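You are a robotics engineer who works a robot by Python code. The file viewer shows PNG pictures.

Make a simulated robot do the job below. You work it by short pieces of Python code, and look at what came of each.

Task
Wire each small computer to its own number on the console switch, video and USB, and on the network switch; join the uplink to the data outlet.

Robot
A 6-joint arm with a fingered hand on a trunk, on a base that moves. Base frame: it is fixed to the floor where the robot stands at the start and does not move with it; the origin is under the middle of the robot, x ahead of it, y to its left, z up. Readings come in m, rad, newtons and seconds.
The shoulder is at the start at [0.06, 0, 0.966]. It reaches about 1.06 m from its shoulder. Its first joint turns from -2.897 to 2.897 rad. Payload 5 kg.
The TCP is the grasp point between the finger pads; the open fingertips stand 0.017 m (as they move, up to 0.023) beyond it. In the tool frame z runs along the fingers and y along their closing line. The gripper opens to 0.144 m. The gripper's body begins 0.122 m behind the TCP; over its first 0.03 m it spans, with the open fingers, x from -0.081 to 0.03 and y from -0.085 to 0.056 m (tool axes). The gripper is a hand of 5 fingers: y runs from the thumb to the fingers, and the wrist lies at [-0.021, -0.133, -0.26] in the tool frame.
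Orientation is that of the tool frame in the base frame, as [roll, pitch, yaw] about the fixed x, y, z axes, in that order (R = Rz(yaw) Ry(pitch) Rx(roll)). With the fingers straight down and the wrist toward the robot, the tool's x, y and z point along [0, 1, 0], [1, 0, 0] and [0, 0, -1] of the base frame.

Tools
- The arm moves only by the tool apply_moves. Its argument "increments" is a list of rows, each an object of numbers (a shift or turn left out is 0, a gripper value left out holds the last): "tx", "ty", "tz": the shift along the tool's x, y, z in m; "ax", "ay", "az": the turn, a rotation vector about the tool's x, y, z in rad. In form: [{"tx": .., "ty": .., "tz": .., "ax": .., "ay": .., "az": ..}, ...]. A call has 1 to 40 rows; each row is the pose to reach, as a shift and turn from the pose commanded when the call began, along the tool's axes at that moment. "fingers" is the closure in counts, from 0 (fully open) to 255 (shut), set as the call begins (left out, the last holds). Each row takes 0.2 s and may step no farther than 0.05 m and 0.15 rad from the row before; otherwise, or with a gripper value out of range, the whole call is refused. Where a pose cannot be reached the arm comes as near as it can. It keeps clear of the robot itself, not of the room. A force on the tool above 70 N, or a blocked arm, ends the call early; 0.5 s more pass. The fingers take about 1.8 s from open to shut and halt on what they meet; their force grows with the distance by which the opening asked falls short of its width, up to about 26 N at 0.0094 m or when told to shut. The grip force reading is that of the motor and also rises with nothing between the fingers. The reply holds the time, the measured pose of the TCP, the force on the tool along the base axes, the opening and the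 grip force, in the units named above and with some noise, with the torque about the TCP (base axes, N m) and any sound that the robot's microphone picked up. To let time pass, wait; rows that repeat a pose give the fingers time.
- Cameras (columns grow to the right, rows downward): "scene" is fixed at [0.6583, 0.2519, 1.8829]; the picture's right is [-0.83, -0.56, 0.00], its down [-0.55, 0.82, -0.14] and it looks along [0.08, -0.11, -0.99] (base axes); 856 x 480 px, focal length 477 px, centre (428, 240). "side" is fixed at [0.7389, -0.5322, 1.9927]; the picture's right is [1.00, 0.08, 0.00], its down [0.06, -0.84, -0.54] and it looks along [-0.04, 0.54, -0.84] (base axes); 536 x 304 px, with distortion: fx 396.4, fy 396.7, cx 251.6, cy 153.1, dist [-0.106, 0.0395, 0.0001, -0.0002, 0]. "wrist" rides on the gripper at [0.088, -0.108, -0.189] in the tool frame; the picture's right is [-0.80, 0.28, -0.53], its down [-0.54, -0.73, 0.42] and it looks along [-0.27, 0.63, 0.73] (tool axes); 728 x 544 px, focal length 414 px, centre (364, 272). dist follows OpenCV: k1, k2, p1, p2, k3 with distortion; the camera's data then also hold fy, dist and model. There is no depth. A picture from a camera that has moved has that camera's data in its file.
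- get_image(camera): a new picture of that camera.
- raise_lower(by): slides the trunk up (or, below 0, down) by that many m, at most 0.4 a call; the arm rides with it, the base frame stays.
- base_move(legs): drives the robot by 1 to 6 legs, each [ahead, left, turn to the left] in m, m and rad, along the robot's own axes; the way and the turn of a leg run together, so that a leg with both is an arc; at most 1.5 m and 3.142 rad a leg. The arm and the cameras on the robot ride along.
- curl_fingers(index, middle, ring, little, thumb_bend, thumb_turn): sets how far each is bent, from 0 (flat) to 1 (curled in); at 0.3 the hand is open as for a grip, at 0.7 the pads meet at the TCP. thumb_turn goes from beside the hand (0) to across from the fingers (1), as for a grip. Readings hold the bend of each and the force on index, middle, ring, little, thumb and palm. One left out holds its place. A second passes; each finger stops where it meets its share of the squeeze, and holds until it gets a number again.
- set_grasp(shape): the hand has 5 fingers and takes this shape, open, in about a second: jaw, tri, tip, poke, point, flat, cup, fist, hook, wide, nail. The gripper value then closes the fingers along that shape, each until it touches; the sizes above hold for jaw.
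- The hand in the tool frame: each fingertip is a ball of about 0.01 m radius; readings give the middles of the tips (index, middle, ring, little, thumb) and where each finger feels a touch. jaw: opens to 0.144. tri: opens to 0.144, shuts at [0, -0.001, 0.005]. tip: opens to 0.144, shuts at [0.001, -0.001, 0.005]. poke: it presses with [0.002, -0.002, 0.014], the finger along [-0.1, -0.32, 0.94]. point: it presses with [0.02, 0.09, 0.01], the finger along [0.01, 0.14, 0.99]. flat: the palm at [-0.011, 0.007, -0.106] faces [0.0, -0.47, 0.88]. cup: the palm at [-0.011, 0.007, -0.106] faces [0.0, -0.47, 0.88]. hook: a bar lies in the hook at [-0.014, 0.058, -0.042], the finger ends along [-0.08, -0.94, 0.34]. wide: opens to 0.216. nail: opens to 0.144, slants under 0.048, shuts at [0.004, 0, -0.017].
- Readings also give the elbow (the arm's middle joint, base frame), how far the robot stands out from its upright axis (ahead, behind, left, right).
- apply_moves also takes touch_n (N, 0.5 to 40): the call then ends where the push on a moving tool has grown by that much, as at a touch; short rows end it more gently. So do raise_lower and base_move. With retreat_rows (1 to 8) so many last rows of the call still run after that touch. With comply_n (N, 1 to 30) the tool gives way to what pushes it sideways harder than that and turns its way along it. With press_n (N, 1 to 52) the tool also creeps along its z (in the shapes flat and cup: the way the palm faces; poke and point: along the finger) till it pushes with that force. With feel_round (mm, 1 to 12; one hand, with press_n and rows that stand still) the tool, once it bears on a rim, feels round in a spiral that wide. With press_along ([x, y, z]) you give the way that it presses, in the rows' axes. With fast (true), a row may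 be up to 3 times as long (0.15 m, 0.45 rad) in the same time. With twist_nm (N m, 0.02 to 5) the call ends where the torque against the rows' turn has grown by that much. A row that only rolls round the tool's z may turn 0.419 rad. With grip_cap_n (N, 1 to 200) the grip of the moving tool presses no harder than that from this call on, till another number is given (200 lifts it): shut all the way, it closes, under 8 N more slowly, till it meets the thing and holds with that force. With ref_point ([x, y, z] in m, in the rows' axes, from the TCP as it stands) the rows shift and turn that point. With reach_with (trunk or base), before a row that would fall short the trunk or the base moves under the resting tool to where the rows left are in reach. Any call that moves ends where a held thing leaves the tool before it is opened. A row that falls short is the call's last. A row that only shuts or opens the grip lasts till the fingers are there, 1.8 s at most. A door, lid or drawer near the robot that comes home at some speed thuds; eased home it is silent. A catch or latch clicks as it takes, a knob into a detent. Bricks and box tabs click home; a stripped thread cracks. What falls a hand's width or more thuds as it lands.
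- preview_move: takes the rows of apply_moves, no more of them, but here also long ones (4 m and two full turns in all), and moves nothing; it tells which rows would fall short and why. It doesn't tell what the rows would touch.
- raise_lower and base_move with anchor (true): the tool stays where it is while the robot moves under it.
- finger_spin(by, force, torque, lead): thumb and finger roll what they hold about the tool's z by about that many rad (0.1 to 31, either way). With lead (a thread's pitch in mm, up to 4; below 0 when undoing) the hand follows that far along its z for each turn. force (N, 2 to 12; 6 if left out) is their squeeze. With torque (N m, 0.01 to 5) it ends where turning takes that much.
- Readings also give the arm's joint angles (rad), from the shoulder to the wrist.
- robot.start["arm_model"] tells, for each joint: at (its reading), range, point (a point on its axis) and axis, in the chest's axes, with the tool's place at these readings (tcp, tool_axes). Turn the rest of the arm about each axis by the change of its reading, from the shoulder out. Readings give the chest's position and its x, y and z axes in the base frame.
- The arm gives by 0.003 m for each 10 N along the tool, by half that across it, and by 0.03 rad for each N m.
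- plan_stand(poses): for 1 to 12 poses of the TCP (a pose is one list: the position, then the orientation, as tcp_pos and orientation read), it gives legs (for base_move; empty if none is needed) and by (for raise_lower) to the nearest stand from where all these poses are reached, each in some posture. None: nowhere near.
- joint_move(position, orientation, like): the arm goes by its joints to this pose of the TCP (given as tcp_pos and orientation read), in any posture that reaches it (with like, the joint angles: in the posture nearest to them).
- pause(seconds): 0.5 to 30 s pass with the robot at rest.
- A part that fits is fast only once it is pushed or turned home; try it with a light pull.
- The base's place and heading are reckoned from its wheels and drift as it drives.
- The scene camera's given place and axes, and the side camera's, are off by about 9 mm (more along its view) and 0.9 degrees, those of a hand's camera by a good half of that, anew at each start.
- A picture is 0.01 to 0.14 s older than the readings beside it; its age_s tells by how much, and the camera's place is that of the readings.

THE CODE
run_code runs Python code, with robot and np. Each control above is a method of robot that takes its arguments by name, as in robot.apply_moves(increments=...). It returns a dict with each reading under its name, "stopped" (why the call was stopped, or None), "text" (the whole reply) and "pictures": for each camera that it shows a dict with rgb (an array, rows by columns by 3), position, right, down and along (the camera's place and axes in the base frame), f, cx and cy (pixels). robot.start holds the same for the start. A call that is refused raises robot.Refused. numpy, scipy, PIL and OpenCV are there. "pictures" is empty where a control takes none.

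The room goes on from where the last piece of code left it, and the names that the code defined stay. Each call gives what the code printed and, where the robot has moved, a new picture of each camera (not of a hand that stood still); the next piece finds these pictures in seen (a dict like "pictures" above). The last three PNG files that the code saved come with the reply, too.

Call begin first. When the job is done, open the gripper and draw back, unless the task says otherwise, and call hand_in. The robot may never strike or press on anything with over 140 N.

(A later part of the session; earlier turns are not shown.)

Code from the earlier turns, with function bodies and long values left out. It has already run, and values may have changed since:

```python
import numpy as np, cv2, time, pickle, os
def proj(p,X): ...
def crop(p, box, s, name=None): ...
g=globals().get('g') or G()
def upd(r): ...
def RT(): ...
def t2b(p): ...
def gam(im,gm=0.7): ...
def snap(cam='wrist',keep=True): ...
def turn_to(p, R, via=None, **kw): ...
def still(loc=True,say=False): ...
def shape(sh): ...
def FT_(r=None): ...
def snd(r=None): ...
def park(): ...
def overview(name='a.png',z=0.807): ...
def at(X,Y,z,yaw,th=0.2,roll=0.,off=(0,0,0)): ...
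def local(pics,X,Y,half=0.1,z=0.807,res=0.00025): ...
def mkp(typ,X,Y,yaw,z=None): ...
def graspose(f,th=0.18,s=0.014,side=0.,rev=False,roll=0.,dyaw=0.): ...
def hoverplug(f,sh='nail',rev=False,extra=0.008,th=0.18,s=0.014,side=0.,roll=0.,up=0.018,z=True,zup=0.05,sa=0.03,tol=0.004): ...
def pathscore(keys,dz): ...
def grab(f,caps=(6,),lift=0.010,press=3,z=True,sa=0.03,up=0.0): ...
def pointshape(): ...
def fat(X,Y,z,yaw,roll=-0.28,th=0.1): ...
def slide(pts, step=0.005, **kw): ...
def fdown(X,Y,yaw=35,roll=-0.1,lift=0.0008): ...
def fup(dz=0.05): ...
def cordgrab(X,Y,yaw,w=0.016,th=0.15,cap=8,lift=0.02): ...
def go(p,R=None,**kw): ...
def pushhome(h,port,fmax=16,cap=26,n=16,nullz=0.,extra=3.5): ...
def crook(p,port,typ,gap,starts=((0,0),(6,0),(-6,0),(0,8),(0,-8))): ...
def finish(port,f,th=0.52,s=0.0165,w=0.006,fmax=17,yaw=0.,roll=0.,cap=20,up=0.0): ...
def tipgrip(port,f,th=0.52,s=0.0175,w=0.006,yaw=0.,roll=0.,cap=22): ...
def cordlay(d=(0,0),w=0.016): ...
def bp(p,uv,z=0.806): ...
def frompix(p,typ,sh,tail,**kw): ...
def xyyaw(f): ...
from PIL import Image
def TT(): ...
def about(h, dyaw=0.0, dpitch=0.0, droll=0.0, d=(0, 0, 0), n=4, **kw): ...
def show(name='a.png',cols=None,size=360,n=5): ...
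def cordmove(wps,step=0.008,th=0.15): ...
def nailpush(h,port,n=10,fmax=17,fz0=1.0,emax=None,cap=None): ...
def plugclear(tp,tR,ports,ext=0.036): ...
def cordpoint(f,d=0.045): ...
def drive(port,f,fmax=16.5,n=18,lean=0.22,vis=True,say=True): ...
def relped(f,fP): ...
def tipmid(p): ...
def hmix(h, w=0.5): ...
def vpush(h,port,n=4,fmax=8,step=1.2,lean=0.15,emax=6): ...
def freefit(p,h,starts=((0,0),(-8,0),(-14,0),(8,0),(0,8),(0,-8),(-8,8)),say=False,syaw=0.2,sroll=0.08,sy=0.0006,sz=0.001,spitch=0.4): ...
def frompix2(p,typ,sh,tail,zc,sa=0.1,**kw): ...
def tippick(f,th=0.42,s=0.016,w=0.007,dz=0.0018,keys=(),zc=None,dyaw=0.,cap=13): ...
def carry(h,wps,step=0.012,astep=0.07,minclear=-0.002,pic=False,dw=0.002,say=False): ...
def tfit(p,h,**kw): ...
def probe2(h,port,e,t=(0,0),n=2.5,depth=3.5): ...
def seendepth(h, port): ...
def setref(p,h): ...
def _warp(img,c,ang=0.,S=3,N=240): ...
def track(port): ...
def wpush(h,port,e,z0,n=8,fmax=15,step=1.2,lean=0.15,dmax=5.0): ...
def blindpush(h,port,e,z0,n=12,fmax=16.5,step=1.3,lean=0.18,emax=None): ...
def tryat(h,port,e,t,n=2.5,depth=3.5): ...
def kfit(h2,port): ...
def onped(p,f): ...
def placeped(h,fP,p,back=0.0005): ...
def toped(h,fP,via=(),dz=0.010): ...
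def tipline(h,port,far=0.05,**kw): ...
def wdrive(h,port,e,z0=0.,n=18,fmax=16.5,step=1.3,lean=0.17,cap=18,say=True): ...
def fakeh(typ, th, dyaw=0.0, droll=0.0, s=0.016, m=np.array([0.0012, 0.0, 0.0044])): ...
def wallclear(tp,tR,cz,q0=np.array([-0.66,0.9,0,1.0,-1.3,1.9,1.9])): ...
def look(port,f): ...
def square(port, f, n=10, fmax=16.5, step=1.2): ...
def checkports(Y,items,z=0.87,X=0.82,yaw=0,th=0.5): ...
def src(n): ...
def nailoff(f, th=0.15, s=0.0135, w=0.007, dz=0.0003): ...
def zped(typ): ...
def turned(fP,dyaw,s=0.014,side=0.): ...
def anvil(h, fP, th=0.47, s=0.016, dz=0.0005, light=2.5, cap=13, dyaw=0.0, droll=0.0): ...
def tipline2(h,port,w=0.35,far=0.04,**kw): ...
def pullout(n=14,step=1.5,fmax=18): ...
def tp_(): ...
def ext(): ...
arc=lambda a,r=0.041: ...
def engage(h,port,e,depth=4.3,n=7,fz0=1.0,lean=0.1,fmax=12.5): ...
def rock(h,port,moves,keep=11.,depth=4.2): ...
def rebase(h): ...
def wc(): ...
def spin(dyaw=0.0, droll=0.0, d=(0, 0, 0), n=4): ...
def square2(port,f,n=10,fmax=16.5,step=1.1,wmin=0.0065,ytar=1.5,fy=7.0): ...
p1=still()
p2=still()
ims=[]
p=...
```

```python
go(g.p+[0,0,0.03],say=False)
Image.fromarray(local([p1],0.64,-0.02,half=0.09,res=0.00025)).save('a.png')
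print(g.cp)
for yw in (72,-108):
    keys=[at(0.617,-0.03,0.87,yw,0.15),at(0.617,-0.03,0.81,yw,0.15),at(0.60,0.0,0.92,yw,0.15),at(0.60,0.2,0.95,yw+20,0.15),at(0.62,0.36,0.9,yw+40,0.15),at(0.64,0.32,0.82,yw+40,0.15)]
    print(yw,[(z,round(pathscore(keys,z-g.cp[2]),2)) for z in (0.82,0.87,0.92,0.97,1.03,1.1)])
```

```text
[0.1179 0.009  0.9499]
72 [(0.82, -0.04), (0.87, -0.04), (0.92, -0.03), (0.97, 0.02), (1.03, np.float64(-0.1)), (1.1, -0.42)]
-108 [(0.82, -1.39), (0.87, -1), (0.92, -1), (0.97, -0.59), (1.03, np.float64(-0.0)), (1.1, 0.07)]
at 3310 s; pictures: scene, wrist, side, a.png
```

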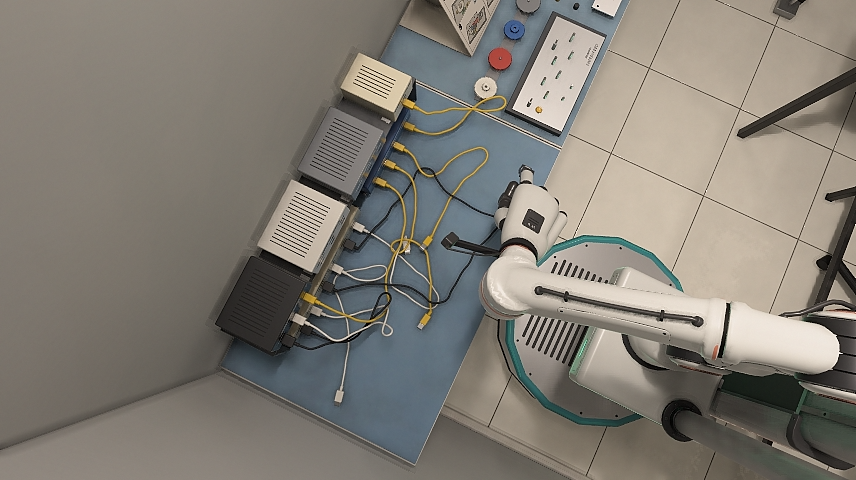

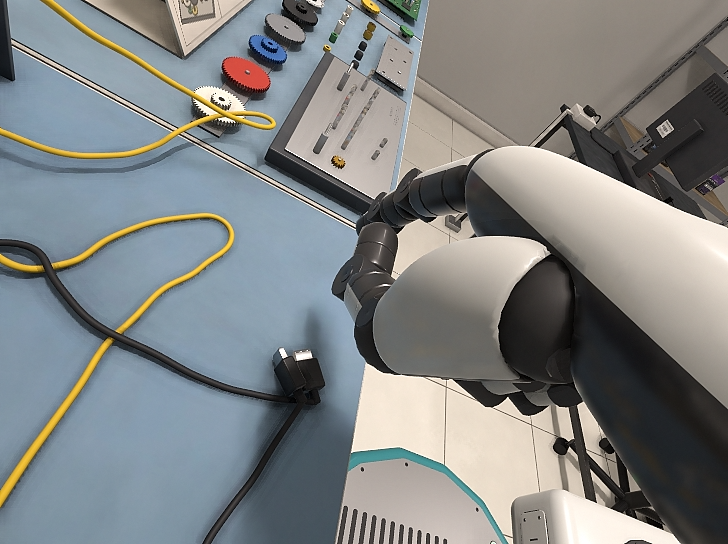

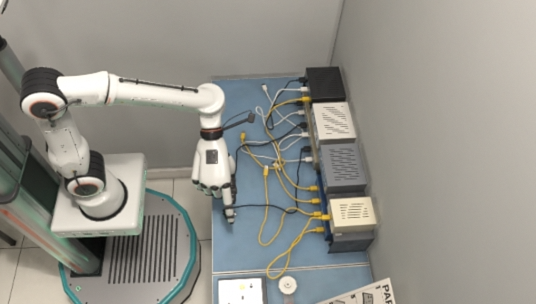

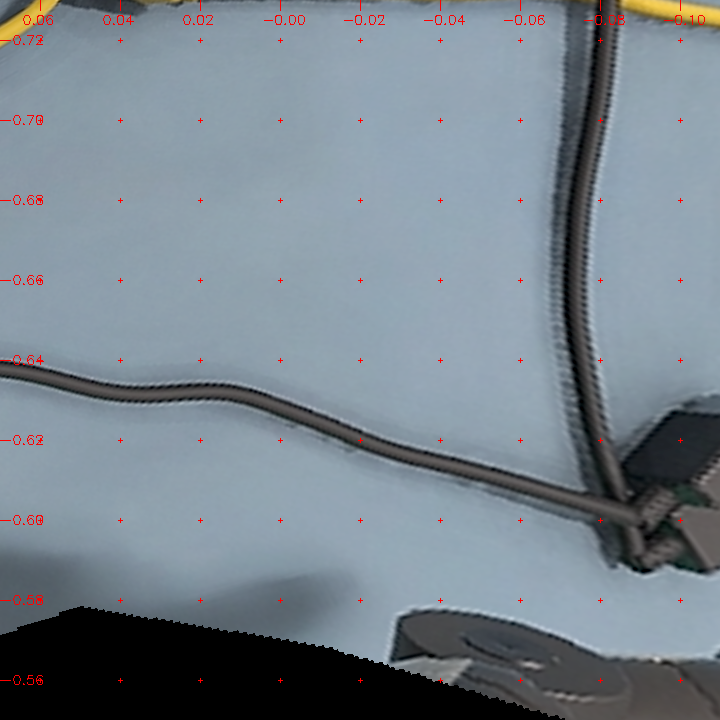

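```python
for yw in (40,55,72,90,105):
    keys=[at(0.617,-0.03,0.87,yw,0.15),at(0.617,-0.03,0.81,yw,0.15),at(0.61,-0.02,0.90,yw,0.15)]
    print(yw,[(z,round(float(pathscore(keys,z-g.cp[2])),2)) for z in (0.82,0.87,0.92,0.97,1.03,1.1)])
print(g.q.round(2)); print(src('inlim')); print(src('turn_to')); print(src('go'))
```

```text
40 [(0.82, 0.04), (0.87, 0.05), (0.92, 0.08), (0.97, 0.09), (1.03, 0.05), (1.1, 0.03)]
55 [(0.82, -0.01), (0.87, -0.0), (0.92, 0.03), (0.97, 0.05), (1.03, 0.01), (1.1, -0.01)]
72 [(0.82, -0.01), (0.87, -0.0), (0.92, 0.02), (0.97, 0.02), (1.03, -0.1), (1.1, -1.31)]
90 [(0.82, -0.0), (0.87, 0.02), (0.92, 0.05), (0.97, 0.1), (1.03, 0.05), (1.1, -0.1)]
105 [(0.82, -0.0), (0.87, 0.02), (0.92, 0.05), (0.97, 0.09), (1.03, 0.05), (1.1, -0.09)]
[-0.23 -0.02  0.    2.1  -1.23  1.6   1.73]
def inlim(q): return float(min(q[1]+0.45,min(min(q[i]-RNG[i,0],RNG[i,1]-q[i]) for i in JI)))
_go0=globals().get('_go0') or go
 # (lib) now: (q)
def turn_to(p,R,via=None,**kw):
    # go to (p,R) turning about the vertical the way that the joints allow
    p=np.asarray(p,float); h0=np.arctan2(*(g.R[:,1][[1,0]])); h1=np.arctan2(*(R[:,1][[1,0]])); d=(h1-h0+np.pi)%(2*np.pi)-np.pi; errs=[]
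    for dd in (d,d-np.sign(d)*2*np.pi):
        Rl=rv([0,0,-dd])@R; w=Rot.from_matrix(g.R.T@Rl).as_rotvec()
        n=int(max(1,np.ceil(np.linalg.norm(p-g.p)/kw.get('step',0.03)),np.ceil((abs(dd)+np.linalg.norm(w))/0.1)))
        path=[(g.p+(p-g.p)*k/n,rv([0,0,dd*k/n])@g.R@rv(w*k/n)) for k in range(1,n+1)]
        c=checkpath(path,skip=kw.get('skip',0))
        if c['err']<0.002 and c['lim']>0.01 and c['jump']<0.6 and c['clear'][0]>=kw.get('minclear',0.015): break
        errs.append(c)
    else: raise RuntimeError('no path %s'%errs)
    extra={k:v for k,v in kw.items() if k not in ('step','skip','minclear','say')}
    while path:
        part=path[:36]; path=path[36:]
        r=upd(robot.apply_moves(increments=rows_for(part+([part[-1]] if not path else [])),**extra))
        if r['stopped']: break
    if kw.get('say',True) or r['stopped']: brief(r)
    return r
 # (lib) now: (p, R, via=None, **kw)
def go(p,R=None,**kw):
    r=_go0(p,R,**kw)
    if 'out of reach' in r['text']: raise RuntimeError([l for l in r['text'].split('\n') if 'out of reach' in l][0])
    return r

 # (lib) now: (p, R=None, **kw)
at 3310 s; pictures: none, as the robot has not moved
```

```python
upd(robot.raise_lower(by=0.02))
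go(g.p+RT()@[0.03,0.03,0.0],say=False)
shape('nail')
turn_to(*at(0.66,-0.03,0.90,85,0.15),say=False,minclear=0.005)
g.ims=[]
cordgrab(0.6175,-0.028,85,w=0.013)
show()
```

```text
down t 3326.3 ballz [ 8.8 10.8] touch-tip [[-0.6, -0.1, 10.4], [-6.4, 7.9, 11.4]] ff 0.9 3.6 F [ 0.1 -0.7  3. ] w 0.013
shut t 3327.8 ballz [ 8.1 10.7] touch-tip [[-0.3, -1.2, 8.2], [-5.1, 9.5, 11.0]] ff 1.5 0.4 F [-0.1  0.2  3.7] w 0.0
up t 3329.6 ballz [28.5 30.4] touch-tip [None, None] ff 0.0 0.1 F [0.  0.3 0.8] w 0.0
at 3330 s; pictures: scene, wrist, side, a.png
```

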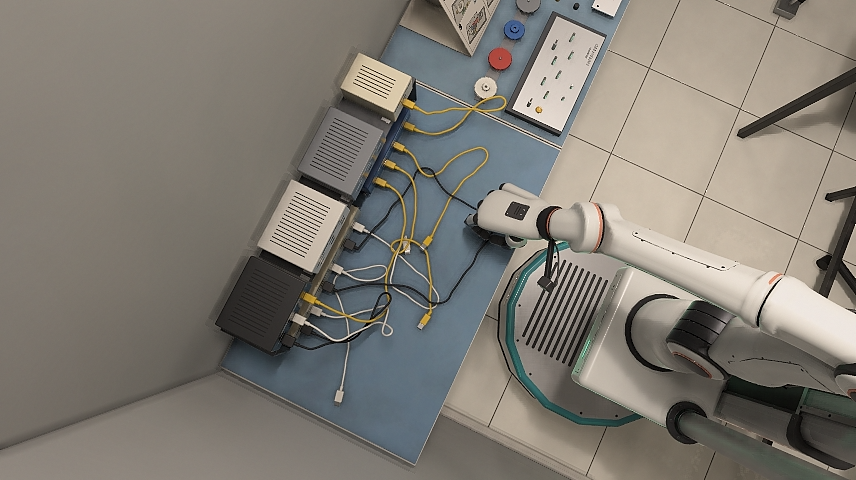

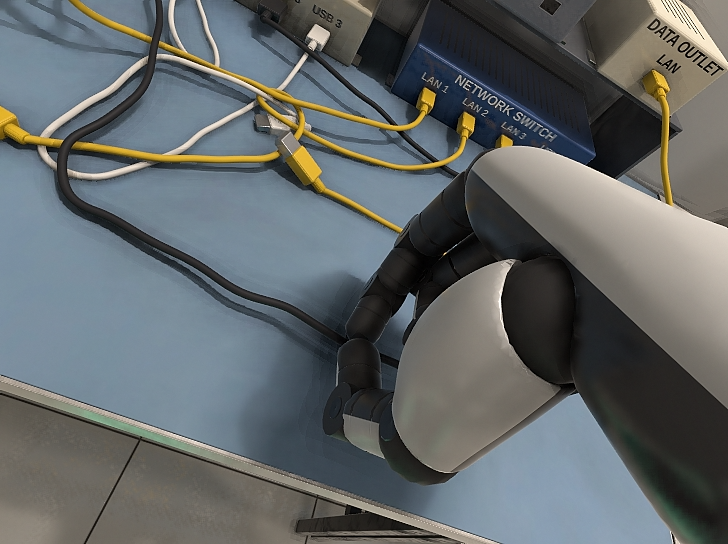

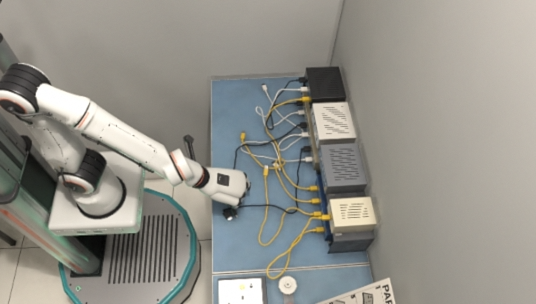

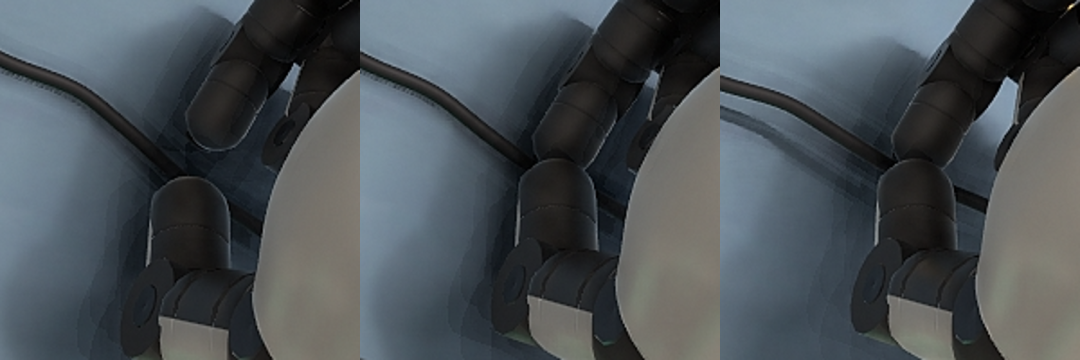

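```python
g.ims=[]
def sv(box=(195,150,305,260),s=4):
    g.ims.append(crop(snap('side',keep=False),box,s))
for wp in [(0.62,-0.045,0.86,85),(0.625,-0.055,0.895,85),(0.63,-0.05,0.925,85)]:
    go(*at(*wp,0.15),step=0.006,astep=0.06,minclear=-0.003,say=False); sv(); print(FT_().round(1))
show(size=440)
```

```text
[ 0.5 -0.5  0.1]
[0.8 0.3 0.8]
[ 0.4 -0.8 -0.9]
at 3335 s; pictures: scene, wrist, side, a.png
```

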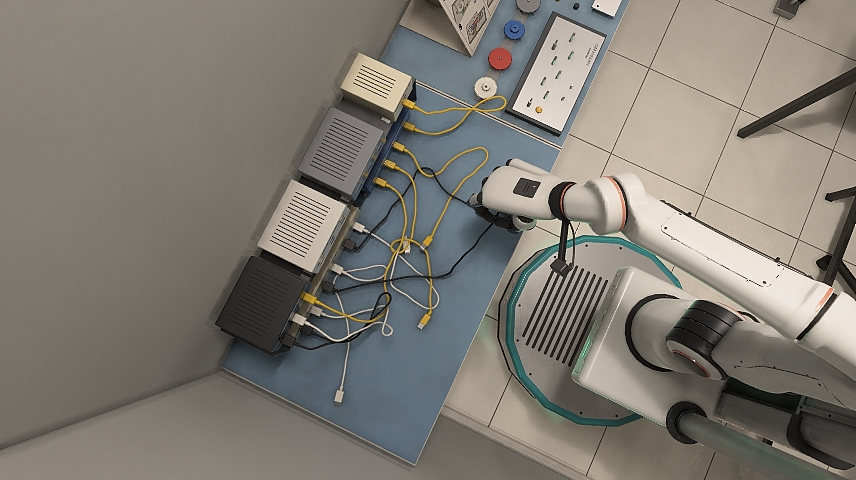

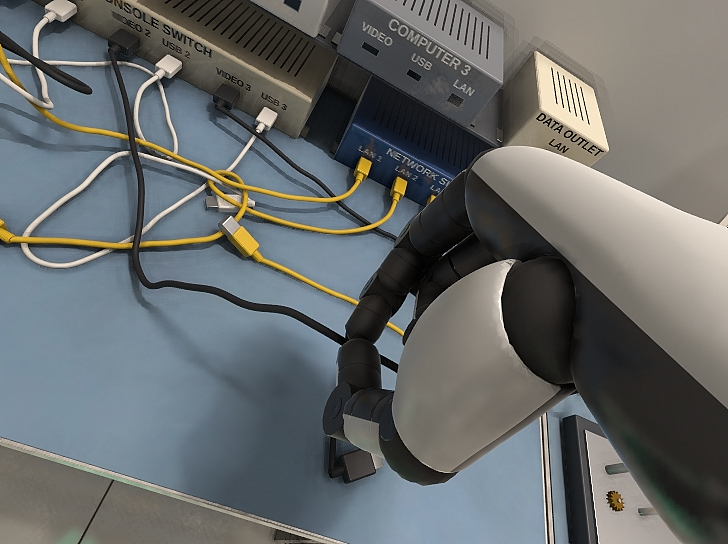

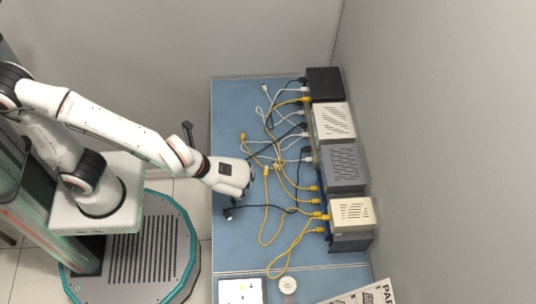

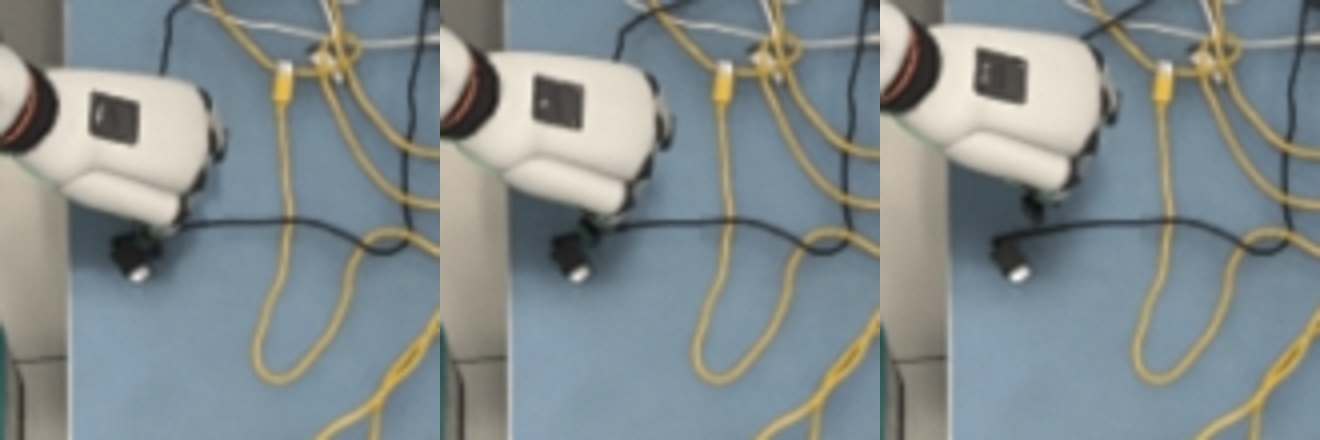

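```python
wps=[(0.60,0.08,0.96,60),(0.59,0.2,0.98,25),(0.595,0.32,0.97,0),(0.61,0.39,0.93,-15)]
keys=[at(*w,0.15) for w in wps]+[at(0.64,0.335,0.82,-25,0.15)]
print([(z,round(float(pathscore(keys,z-g.cp[2])),2)) for z in (0.87,0.92,0.97,1.03,1.1)])
print([wallclear(*k,g.cp[2],q0=g.q) for k in keys])
```

```text
[(0.87, -1.0), (0.92, -0.08), (0.97, 0.05), (1.03, 0.1), (1.1, 0.05)]
[(0.0, 0.06, 2.34, 0.2843, 'hand(0.088, -0.115, -0.197)', 0.2347), (0.0, 0.43, 1.95, 0.1428, 'hand(0.088, -0.115, -0.197)', 0.2745), (0.0, 0.68, 1.42, -0.0023, 'j6', 0.2889), (0.0, 0.33, 1.0, -0.0834, 'j6', 0.2472), (0.0, 0.69, 1.16, -0.0304, 'j6', 0.1398)]
at 3335 s; pictures: none, as the robot has not moved
```

```python
wps=[(0.60,0.08,0.96,65),(0.59,0.2,0.98,50),(0.60,0.32,0.97,42),(0.62,0.39,0.93,42)]
keys=[at(*w,0.15) for w in wps]+[at(0.645,0.335,0.82,35,0.15)]
print([(z,round(float(pathscore(keys,z-g.cp[2])),2)) for z in (0.87,0.92,0.97,1.03,1.1)])
wl=[wallclear(*k,g.cp[2],q0=g.q) for k in keys]; print(wl)
if min(w[3] for w in wl)>0.005:
    g.ims=[]
    for wp in wps[:3]:
        go(*at(*wp,0.15),step=0.01,astep=0.06,minclear=0.0,say=False); sv((195,60,335,220),3); print(FT_().round(1))
    show(size=440)
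```

```text
[(0.87, -0.01), (0.92, 0.01), (0.97, 0.04), (1.03, 0.1), (1.1, 0.03)]
[(0.0, 0.04, 2.35, 0.2909, 'hand(0.088, -0.115, -0.197)', 0.2321), (0.0, 0.26, 2.12, 0.1536, 'hand(0.088, -0.115, -0.197)', 0.2537), (0.0, 0.59, 1.8, 0.0275, 'hand(0.088, -0.115, -0.197)', 0.2482), (0.0, 0.8, 1.61, -0.0425, 'hand(0.088, -0.115, -0.197)', 0.2254), (0.0, 0.8, 1.76, 0.0092, 'hand(0.088, -0.115, -0.197)', 0.2063)]
at 3335 s; pictures: none, as the robot has not moved
```

```python
for yw in (60,70,80,90):
    print(yw,[wallclear(*at(0.62,Y,0.92,yw,0.15),g.cp[2],q0=g.q)[3] for Y in (0.35,0.37,0.39)])
```

```text
60 [0.0143, -0.0057, -0.0257]
70 [0.0283, 0.0083, -0.0117]
80 [0.0451, 0.0251, 0.0051]
90 [0.0642, 0.0442, 0.0242]
at 3335 s; pictures: none, as the robot has not moved
```

```python
wps=[(0.61,0.08,0.96,80),(0.595,0.2,0.98,78),(0.605,0.32,0.97,80),(0.625,0.375,0.94,82)]
g.ims=[]
for wp in wps:
    go(*at(*wp,0.15),step=0.01,astep=0.06,minclear=0.0,say=False); sv((195,40,335,200),3); print(FT_().round(1))
show(size=400)
```

```text
[ 0.5 -0.7 -1. ]
[ 0.6 -0.1  0.3]
[ 0.4  0.1 -0.1]
[-0.1 -0.5  0.9]
at 3348 s; pictures: scene, wrist, side, a.png
```

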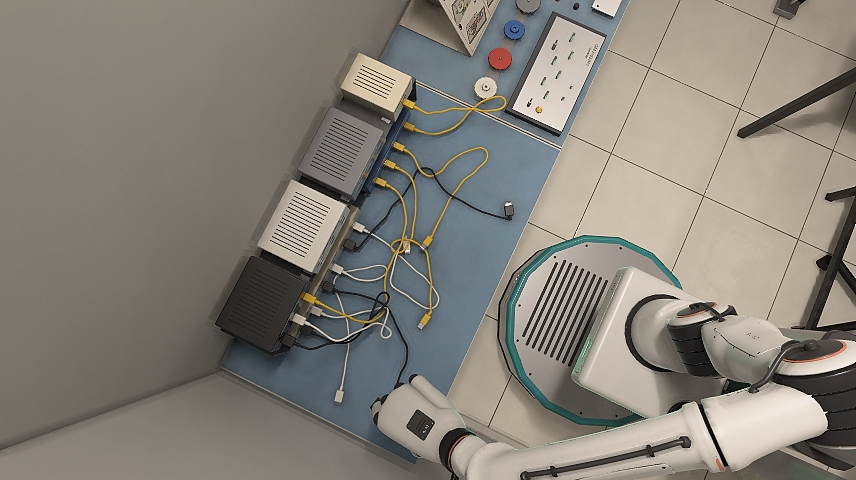

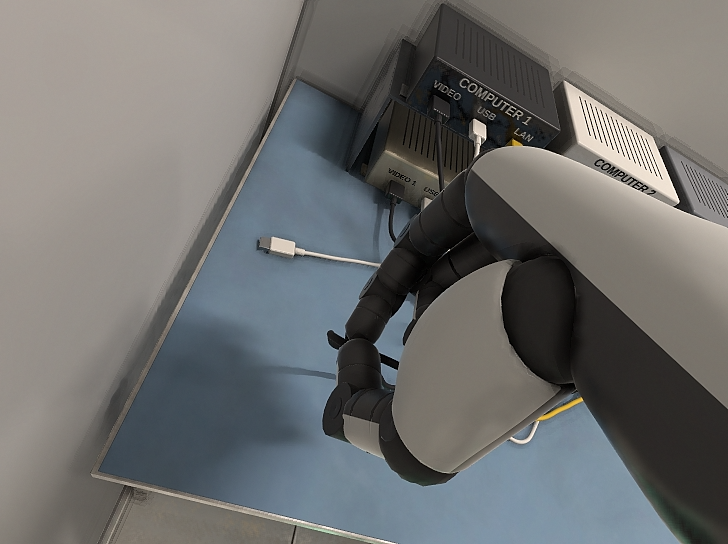

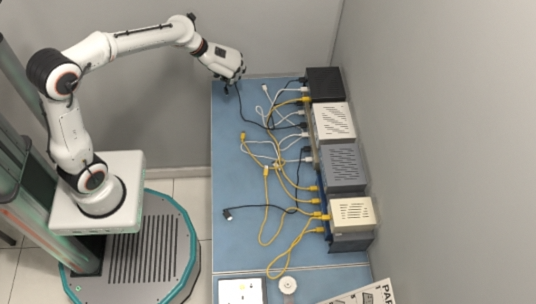

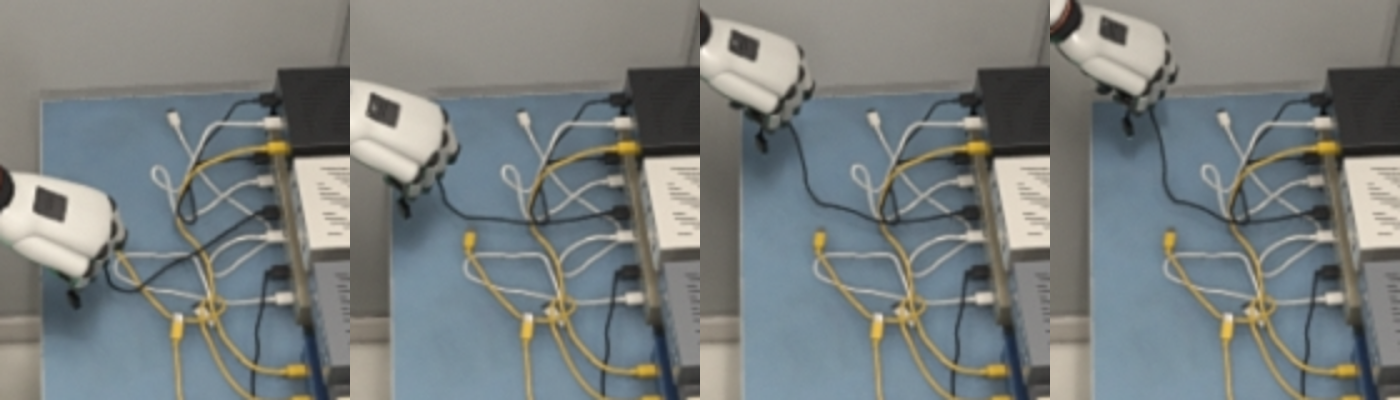

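```python
for yw in (110,130,150,170):
    keys=[at(0.61,0.35,0.87,yw,0.33),at(0.61,0.35,0.81,yw,0.33),at(0.62,0.3,0.92,yw/2,0.33),at(0.76,0.175,0.95,0,0.33),at(0.88,0.175,0.935,0,0.33)]
    print(yw,[(z,round(float(pathscore(keys,z-g.cp[2])),2)) for z in (0.87,0.92,0.97,1.03,1.1)])
ps=snap('side',keep=False); pc=snap('scene',keep=False)
Image.fromarray(np.hstack([np.asarray(crop(ps,(200,50,280,130),8)),np.asarray(crop(pc,(360,340,440,420),8))])).save('a.png')
for z in (0.92,0.90,0.88,0.86,0.84): print(z,proj(ps,t2b((0.625,0.35,z))).round(1))
```

```text
110 [(0.87, 0.21), (0.92, 0.06), (0.97, -0.09), (1.03, -1.27), (1.1, -0.11)]
130 [(0.87, 0.29), (0.92, 0.16), (0.97, 0.03), (1.03, -0.11), (1.1, -1.12)]
150 [(0.87, 0.27), (0.92, 0.24), (0.97, 0.08), (1.03, -0.1), (1.1, -1.12)]
170 [(0.87, 0.25), (0.92, 0.29), (0.97, 0.14), (1.03, -0.03), (1.1, -1.12)]
0.92 [225.4  86.8]
0.9 [225.7  90.5]
0.88 [226.   94.1]
0.86 [226.2  97.7]
0.84 [226.5 101.1]
at 3348 s; pictures: a.png
```

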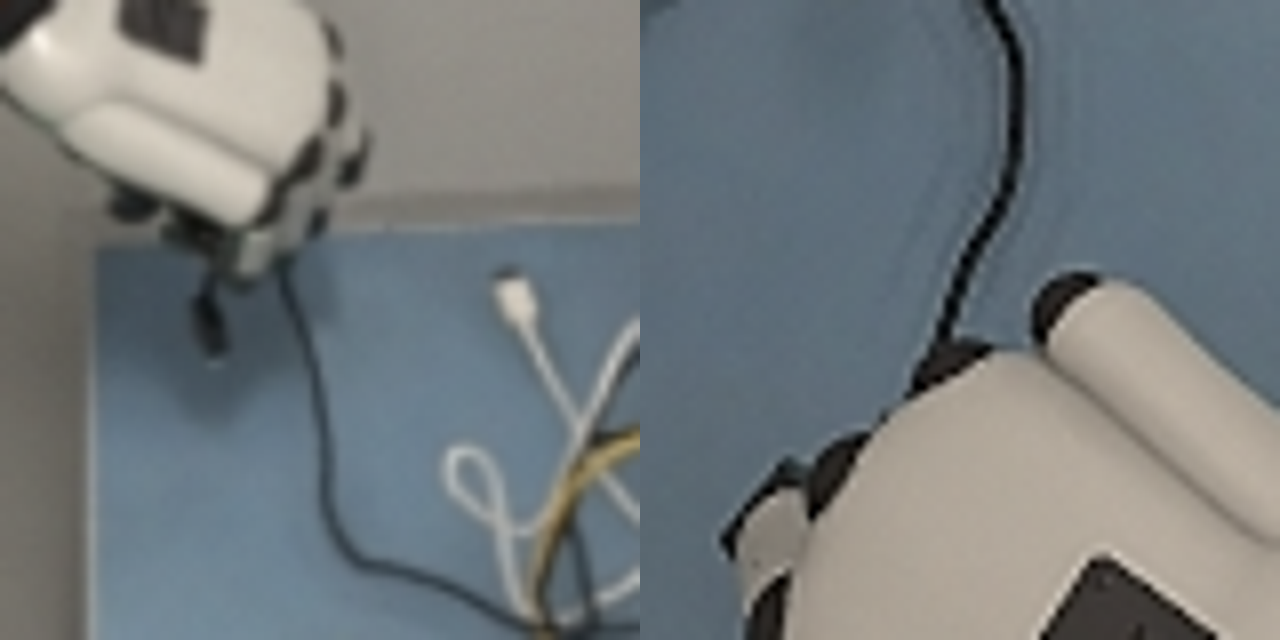

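```python
g.ims=[]
upd(robot.raise_lower(by=-0.06,anchor=True))
for wp in [(0.608,0.375,0.90,82),(0.610,0.375,0.874,82),(0.628,0.373,0.858,82),(0.65,0.368,0.842,80),(0.672,0.36,0.828,78)]:
    go(*at(*wp,0.15),step=0.005,astep=0.06,minclear=0.0,say=False); sv((200,60,280,140),5); print(FT_().round(1))
show(size=320)
```

```text
[ 0.5  0.6 -0.4]
[0. 0. 0.]
[-1.  -0.4 -0.9]
[-0.8 -0.8  0.2]
[-0.2  0.7  0.4]
at 3359 s; pictures: scene, wrist, side, a.png
```

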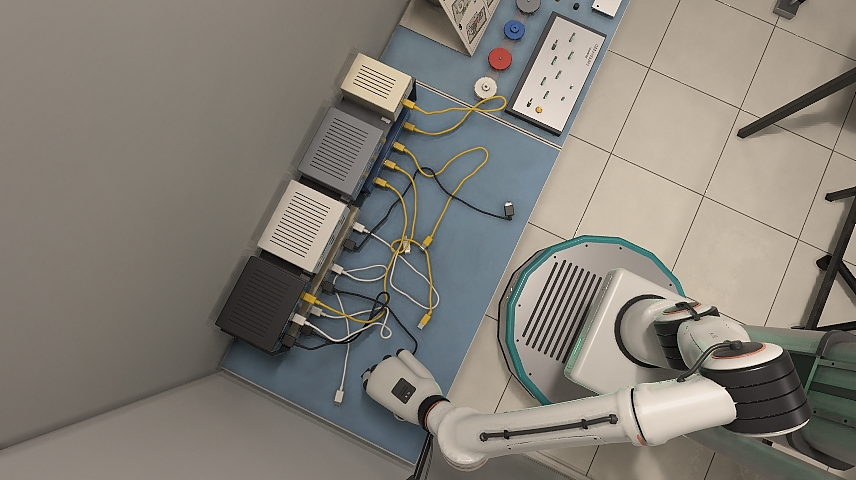

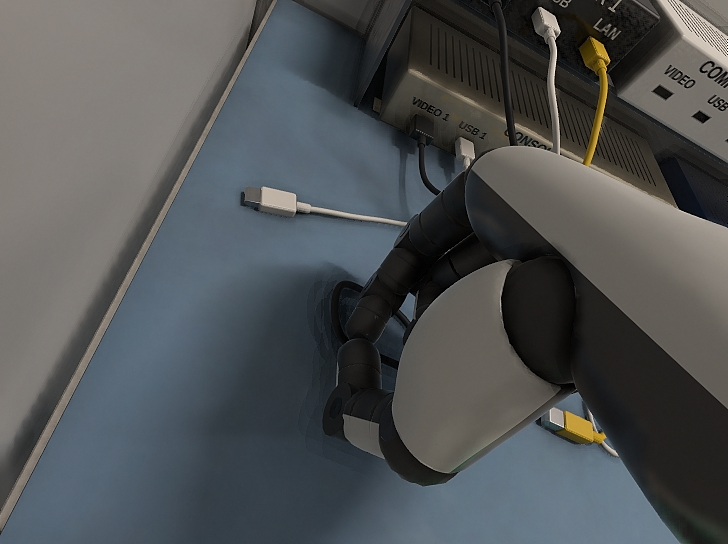

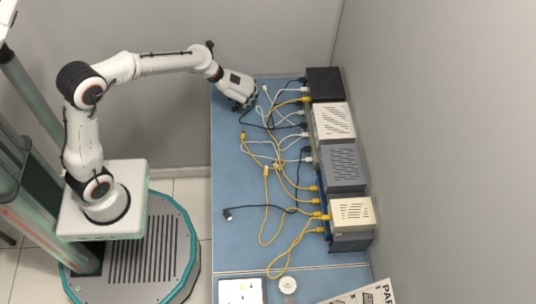

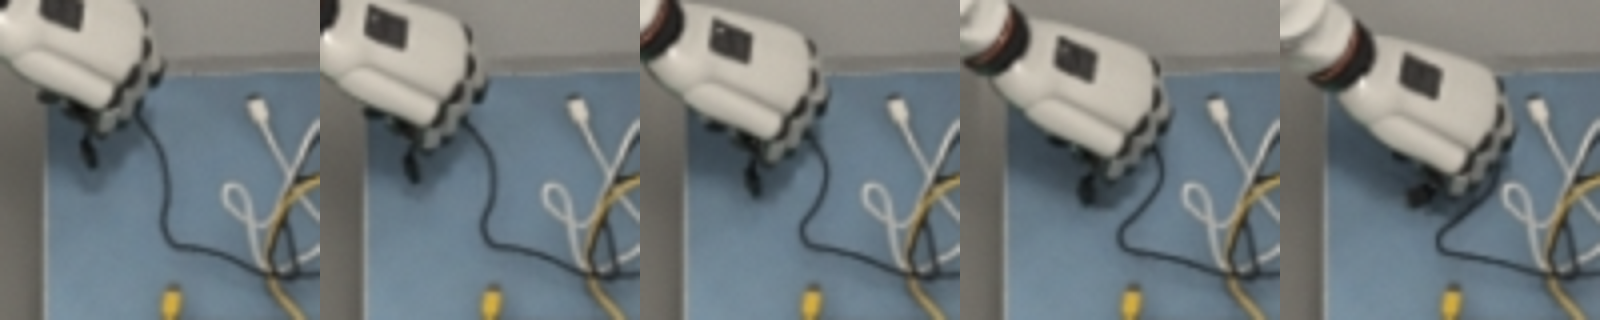

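```python
g.ims=[]
go(*at(0.685,0.335,0.822,78,0.15),step=0.005,astep=0.06,minclear=0.0,say=False); sv((200,60,280,140),5)
p=cordlay(w=0.014); sv((200,60,280,140),5)
show('b.png',size=320)
park(); p=overview()
```

```text
laid t 3363.6 ballz [ 8.9 10.3] touch-tip [[-0.4, -2.3, 10.1], None] ff 0.3 0.0 F [-0.   0.4 -0.4] w 0.0
at 3373 s; pictures: scene, wrist, side, b.png, a.png
```

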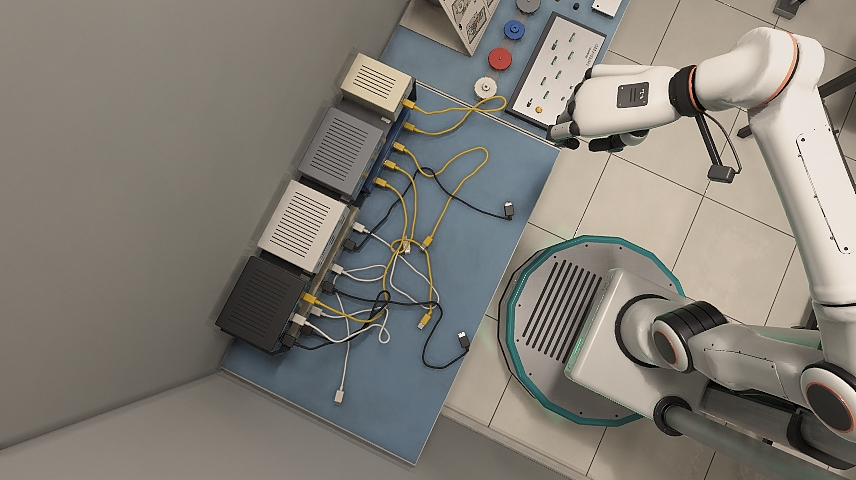

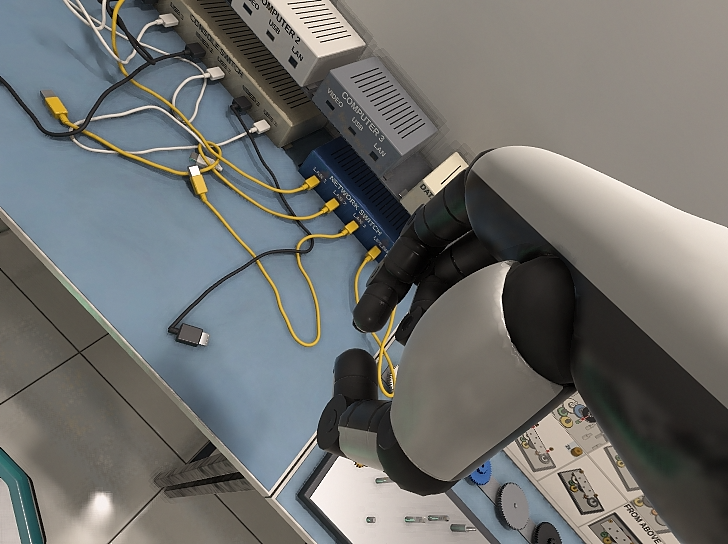

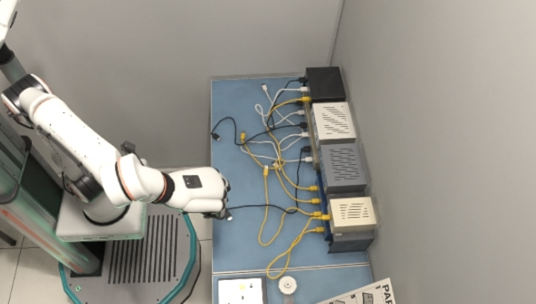

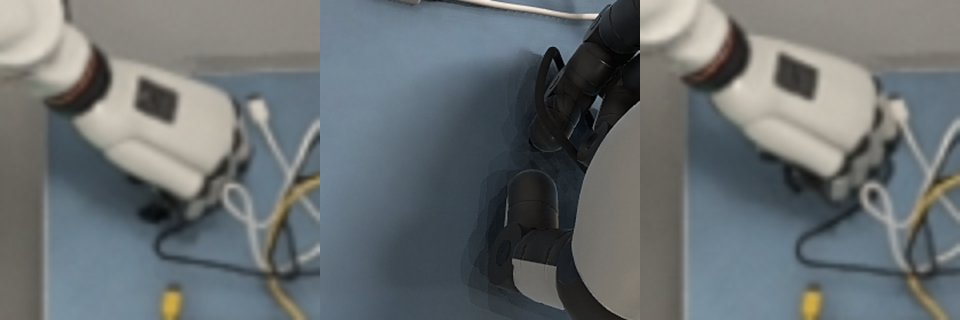

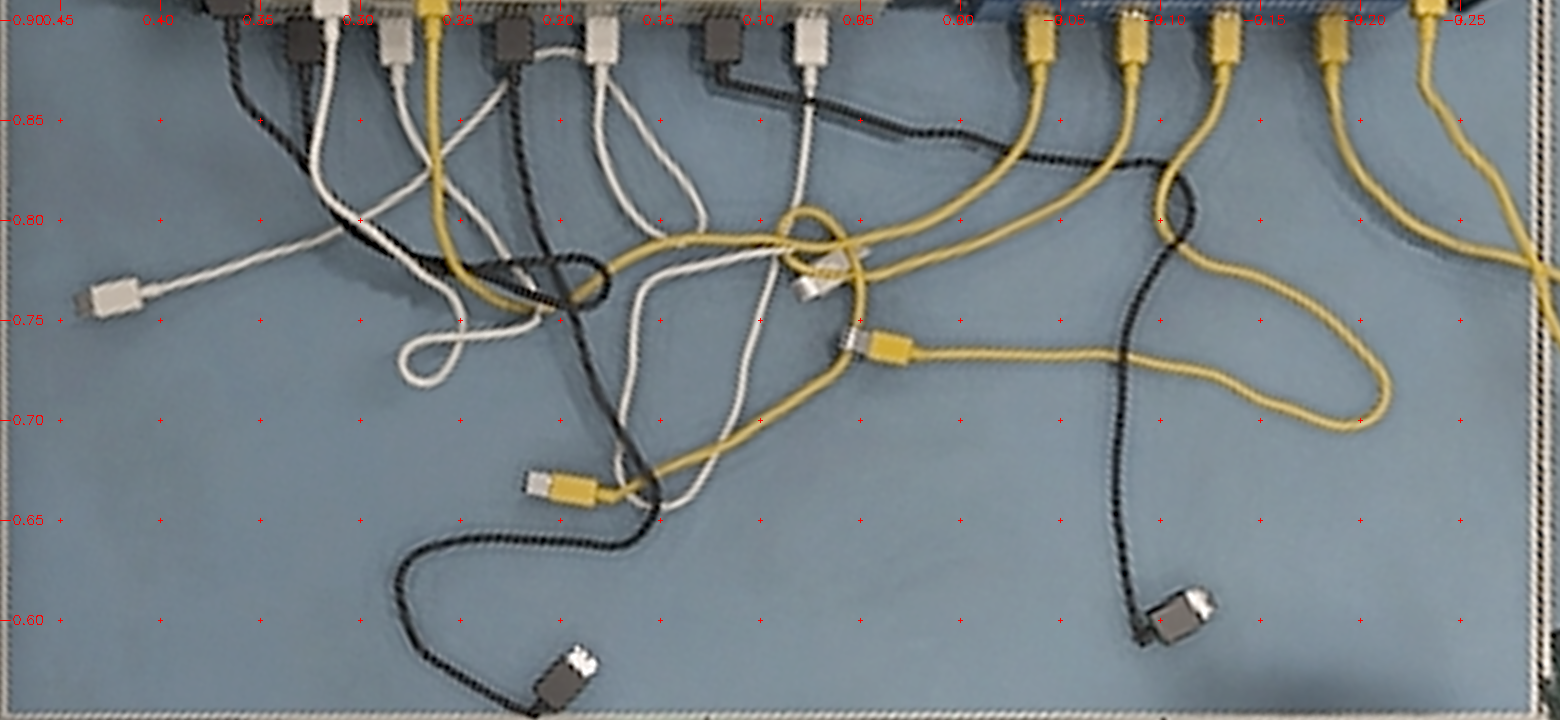

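```python
print(snd(), [l for l in g.r['text'].split('\n') if 'sound' in l.lower() or 'hear' in l.lower()])
f=mkp('K',0.579,0.194,-40)
for rev in (False,True):
    tp,tR=graspose(f,0.28,0.013,rev=rev); y0=-40+180*rev; y1=115-180*rev
    keys=[(tp+[0,0,0.05],tR),(tp,tR),(tp+[0,0,0.08],tR)]
    print(rev,[(z,round(float(pathscore(keys,z-g.cp[2])),2)) for z in (0.82,0.87,0.92,0.97,1.03,1.1)],wallclear(tp,tR,0.95))
keys=[(graspose(f,0.28,0.013)[0],graspose(f,0.28,0.013)[1]),at(0.60,0.22,0.9,0,0.28),at(0.61,0.3,0.92,60,0.28),at(0.61,0.42,0.9,115,0.28),at(0.61,0.425,0.81,115,0.28)]
print([(z,round(float(pathscore(keys,z-g.cp[2])),2)) for z in (0.82,0.87,0.92,0.97,1.03,1.1)],[wallclear(*k,0.92)[3] for k in keys])
```

```text
[] []
False [(0.82, -0.12), (0.87, -0.13), (0.92, -0.13), (0.97, -0.13), (1.03, -0.13), (1.1, -0.13)] (0.0, 0.43, 1.72, 0.0886, 'j6', 0.2071)
True [(0.82, 0.1), (0.87, 0.1), (0.92, 0.11), (0.97, 0.11), (1.03, 0.12), (1.1, 0.13)] (0.0, 0.28, 2.29, 0.2397, 'hand(0.007, 0.06, -0.055)', 0.2217)
[(0.82, -0.13), (0.87, -0.13), (0.92, -0.13), (0.97, -0.13), (1.03, -0.13), (1.1, -0.12)] [0.0886, 0.0977, 0.0861, 0.045, 0.04]
at 3373 s; pictures: none, as the robot has not moved
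```

```python
turn_to(*at(0.63,0.15,0.95,20,0.3),say=False,minclear=0.005)
print([(z,round(float(pathscore(keys,z-g.cp[2])),2)) for z in (0.82,0.87,0.92,0.97,1.03,1.1)])
for i in range(1,6): print(i,round(float(pathscore(keys[:i],0)),2))
print(g.q.round(2))
```

```text
Traceback (most recent call last):
  File "code371", line 1, in <module>
    turn_to(*at(0.63,0.15,0.95,20,0.3),say=False,minclear=0.005)
    ~~~~~~~^^^^^^^^^^^^^^^^^^^^^^^^^^^^^^^^^^^^^^^^^^^^^^^^^^^^^
RuntimeError: no path [{'q': array([-0.6758, -0.0935,  0.    ,  1.9847, -1.1874,  1.5409,  1.7661]), 'err': 0.0, 'lim': -0.061, 'jump': 0.236, 'clear': (np.float64(0.1389), 'hand(0.003, 0.018, -0.016)', 'table')}, {'q': array([-0.6757, -0.0937,  0.    ,  1.9847, -3.4251,  4.7421, -6.7549]), 'err': 0.0468, 'lim': -3.753, 'jump': 0.84, 'clear': (np.float64(0.1389), 'hand(0.003, 0.018, -0.016)', 'table')}]
at 3373 s; pictures: none, as the robot has not moved
```

```python
turn_to(*at(0.70,-0.05,1.05,60,0.2),say=False,minclear=0.005)
turn_to(*at(0.65,0.16,0.97,20,0.3),say=False,minclear=0.005)
print([(z,round(float(pathscore(keys,z-g.cp[2])),2)) for z in (0.82,0.87,0.92,0.97,1.03,1.1)])
for i in range(1,6): print(i,round(float(pathscore(keys[:i],0)),2))
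print(g.q.round(2),g.cp)
```

```text
[(0.82, 0.32), (0.87, 0.24), (0.92, 0.11), (0.97, -0.02), (1.03, -0.07), (1.1, -0.11)]
1 0.46
2 0.46
3 0.36
4 0.36
5 0.13
[-0.67 -0.05  0.    1.89 -1.2   1.58  1.7 ] [0.1177 0.0086 0.91  ]
at 3379 s; pictures: scene, wrist, side
```

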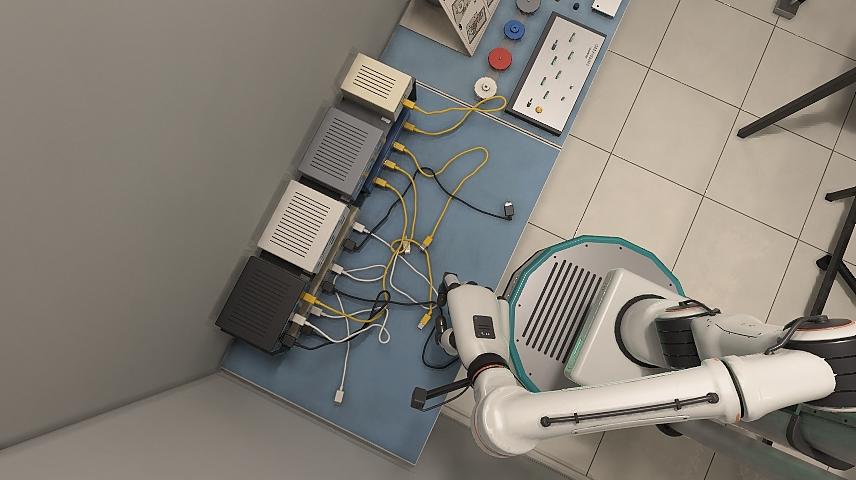

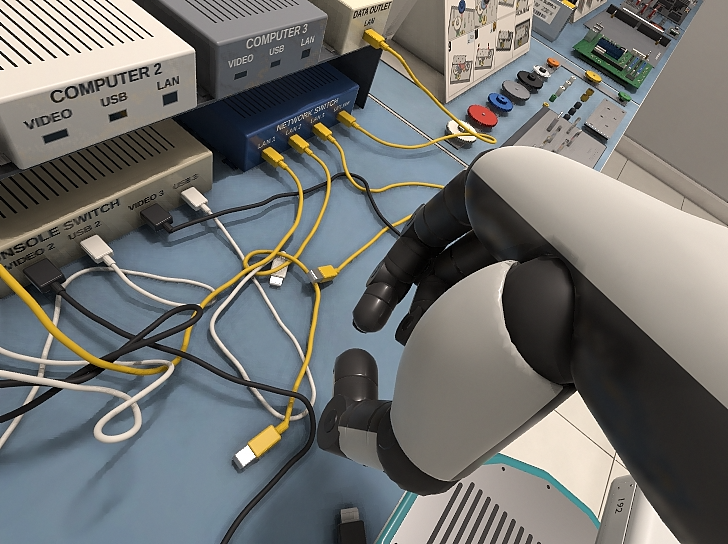

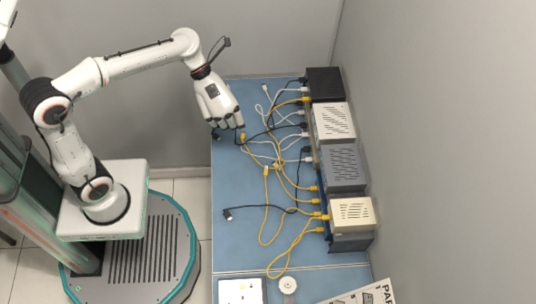

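```python
upd(robot.raise_lower(by=-0.04))
f=hoverplug(mkp('K',0.579,0.194,-40),th=0.25,s=0.012,tol=0.007)
show(size=500)
```

```text
hover K pos [0.5761 0.1916 0.8059] yaw/pitch/roll [-43.6   0.3   1.4] n 1 rms 0.27 sd [0.14 0.16 0.28] moved 0.0037 0.07 edge 61 loc None w 0.0252
at 3385 s; pictures: scene, wrist, side, a.png
```

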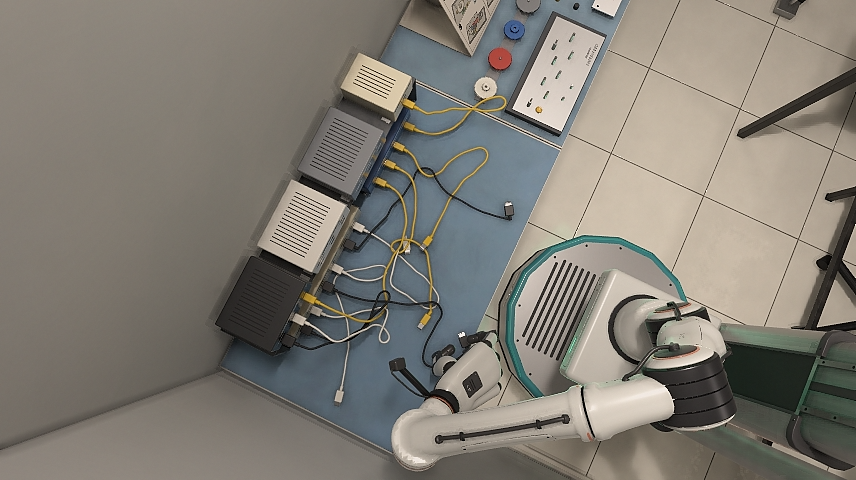

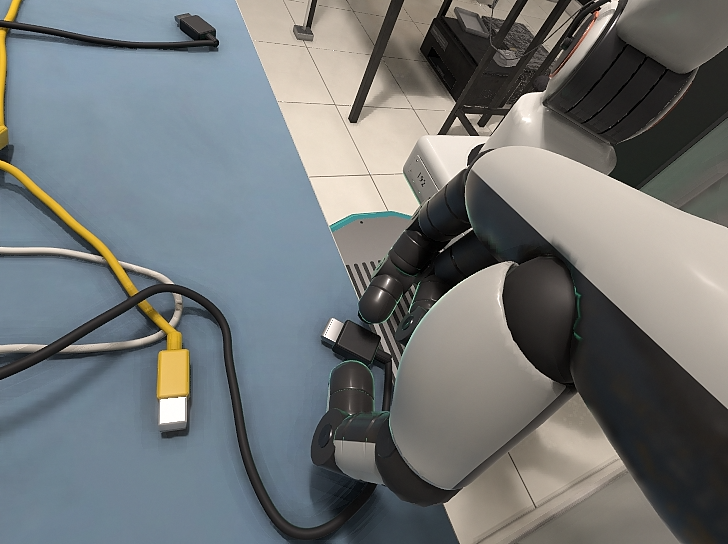

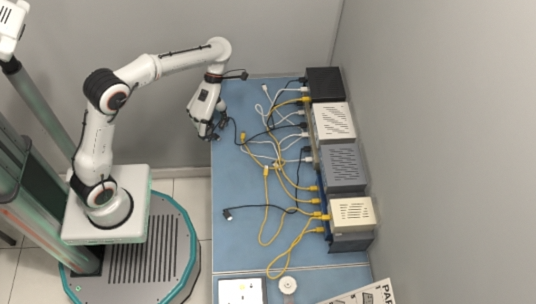

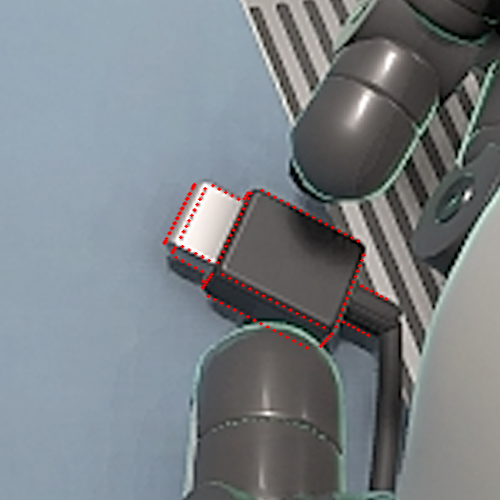

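```python
h=grab(f,caps=(5,10),lift=0.012); g.cap=10
show(size=400)
```

```text
down t 3390.2 ballz [10. 12.] touch-tip [None, [-5.5, 8.1, 11.5]] ff 0.1 3.1 F [-0.2  1.2  2.8] w 0.0275 [0.1, 0.0, 0.0, 0.0, 3.1, 0.0]
height fix -0.0013
open  K tilt 14.4 yaw -0.5 roll 0.8 pinch(mm) [-12.6  -1.7   5.5] tip [23.1 -2.  -6.3] rms 0.27 sd [0.16 0.14 0.28 0.87 0.8  0.5 ]
shut  K tilt 14.5 yaw -0.7 roll 2.4 pinch(mm) [-11.9  -0.6   5.4] tip [22.4 -1.1 -6.5] rms 0.33 sd [0.19 0.24 0.35 1.09 1.07 0.63] 
 t 3392.6 ballz [ 9.6 10.7] touch-tip [[-1.0, -7.1, 2.7], [-0.6, 8.5, 3.1]] ff 8.5 10.9 F [0.2 1.4 4. ] w 0.0164
held  K tilt 16.5 yaw -0.7 roll 2.7 pinch(mm) [-12.   -0.    6.1] tip [21.9 -0.6 -5.1] rms 0.28 sd [0.23 0.32 0.46 1.13 0.92 0.55] ff 3.6 3.7 w 0.0155
t 3394.2 ballz [18.3 20.4] touch-tip [[-0.8, -8.2, 0.0], [-0.1, 8.4, 1.1]] ff 3.6 3.7 F [-0.2  0.2  0.1] w 0.0155
at 3394 s; pictures: scene, wrist, side, a.png
```

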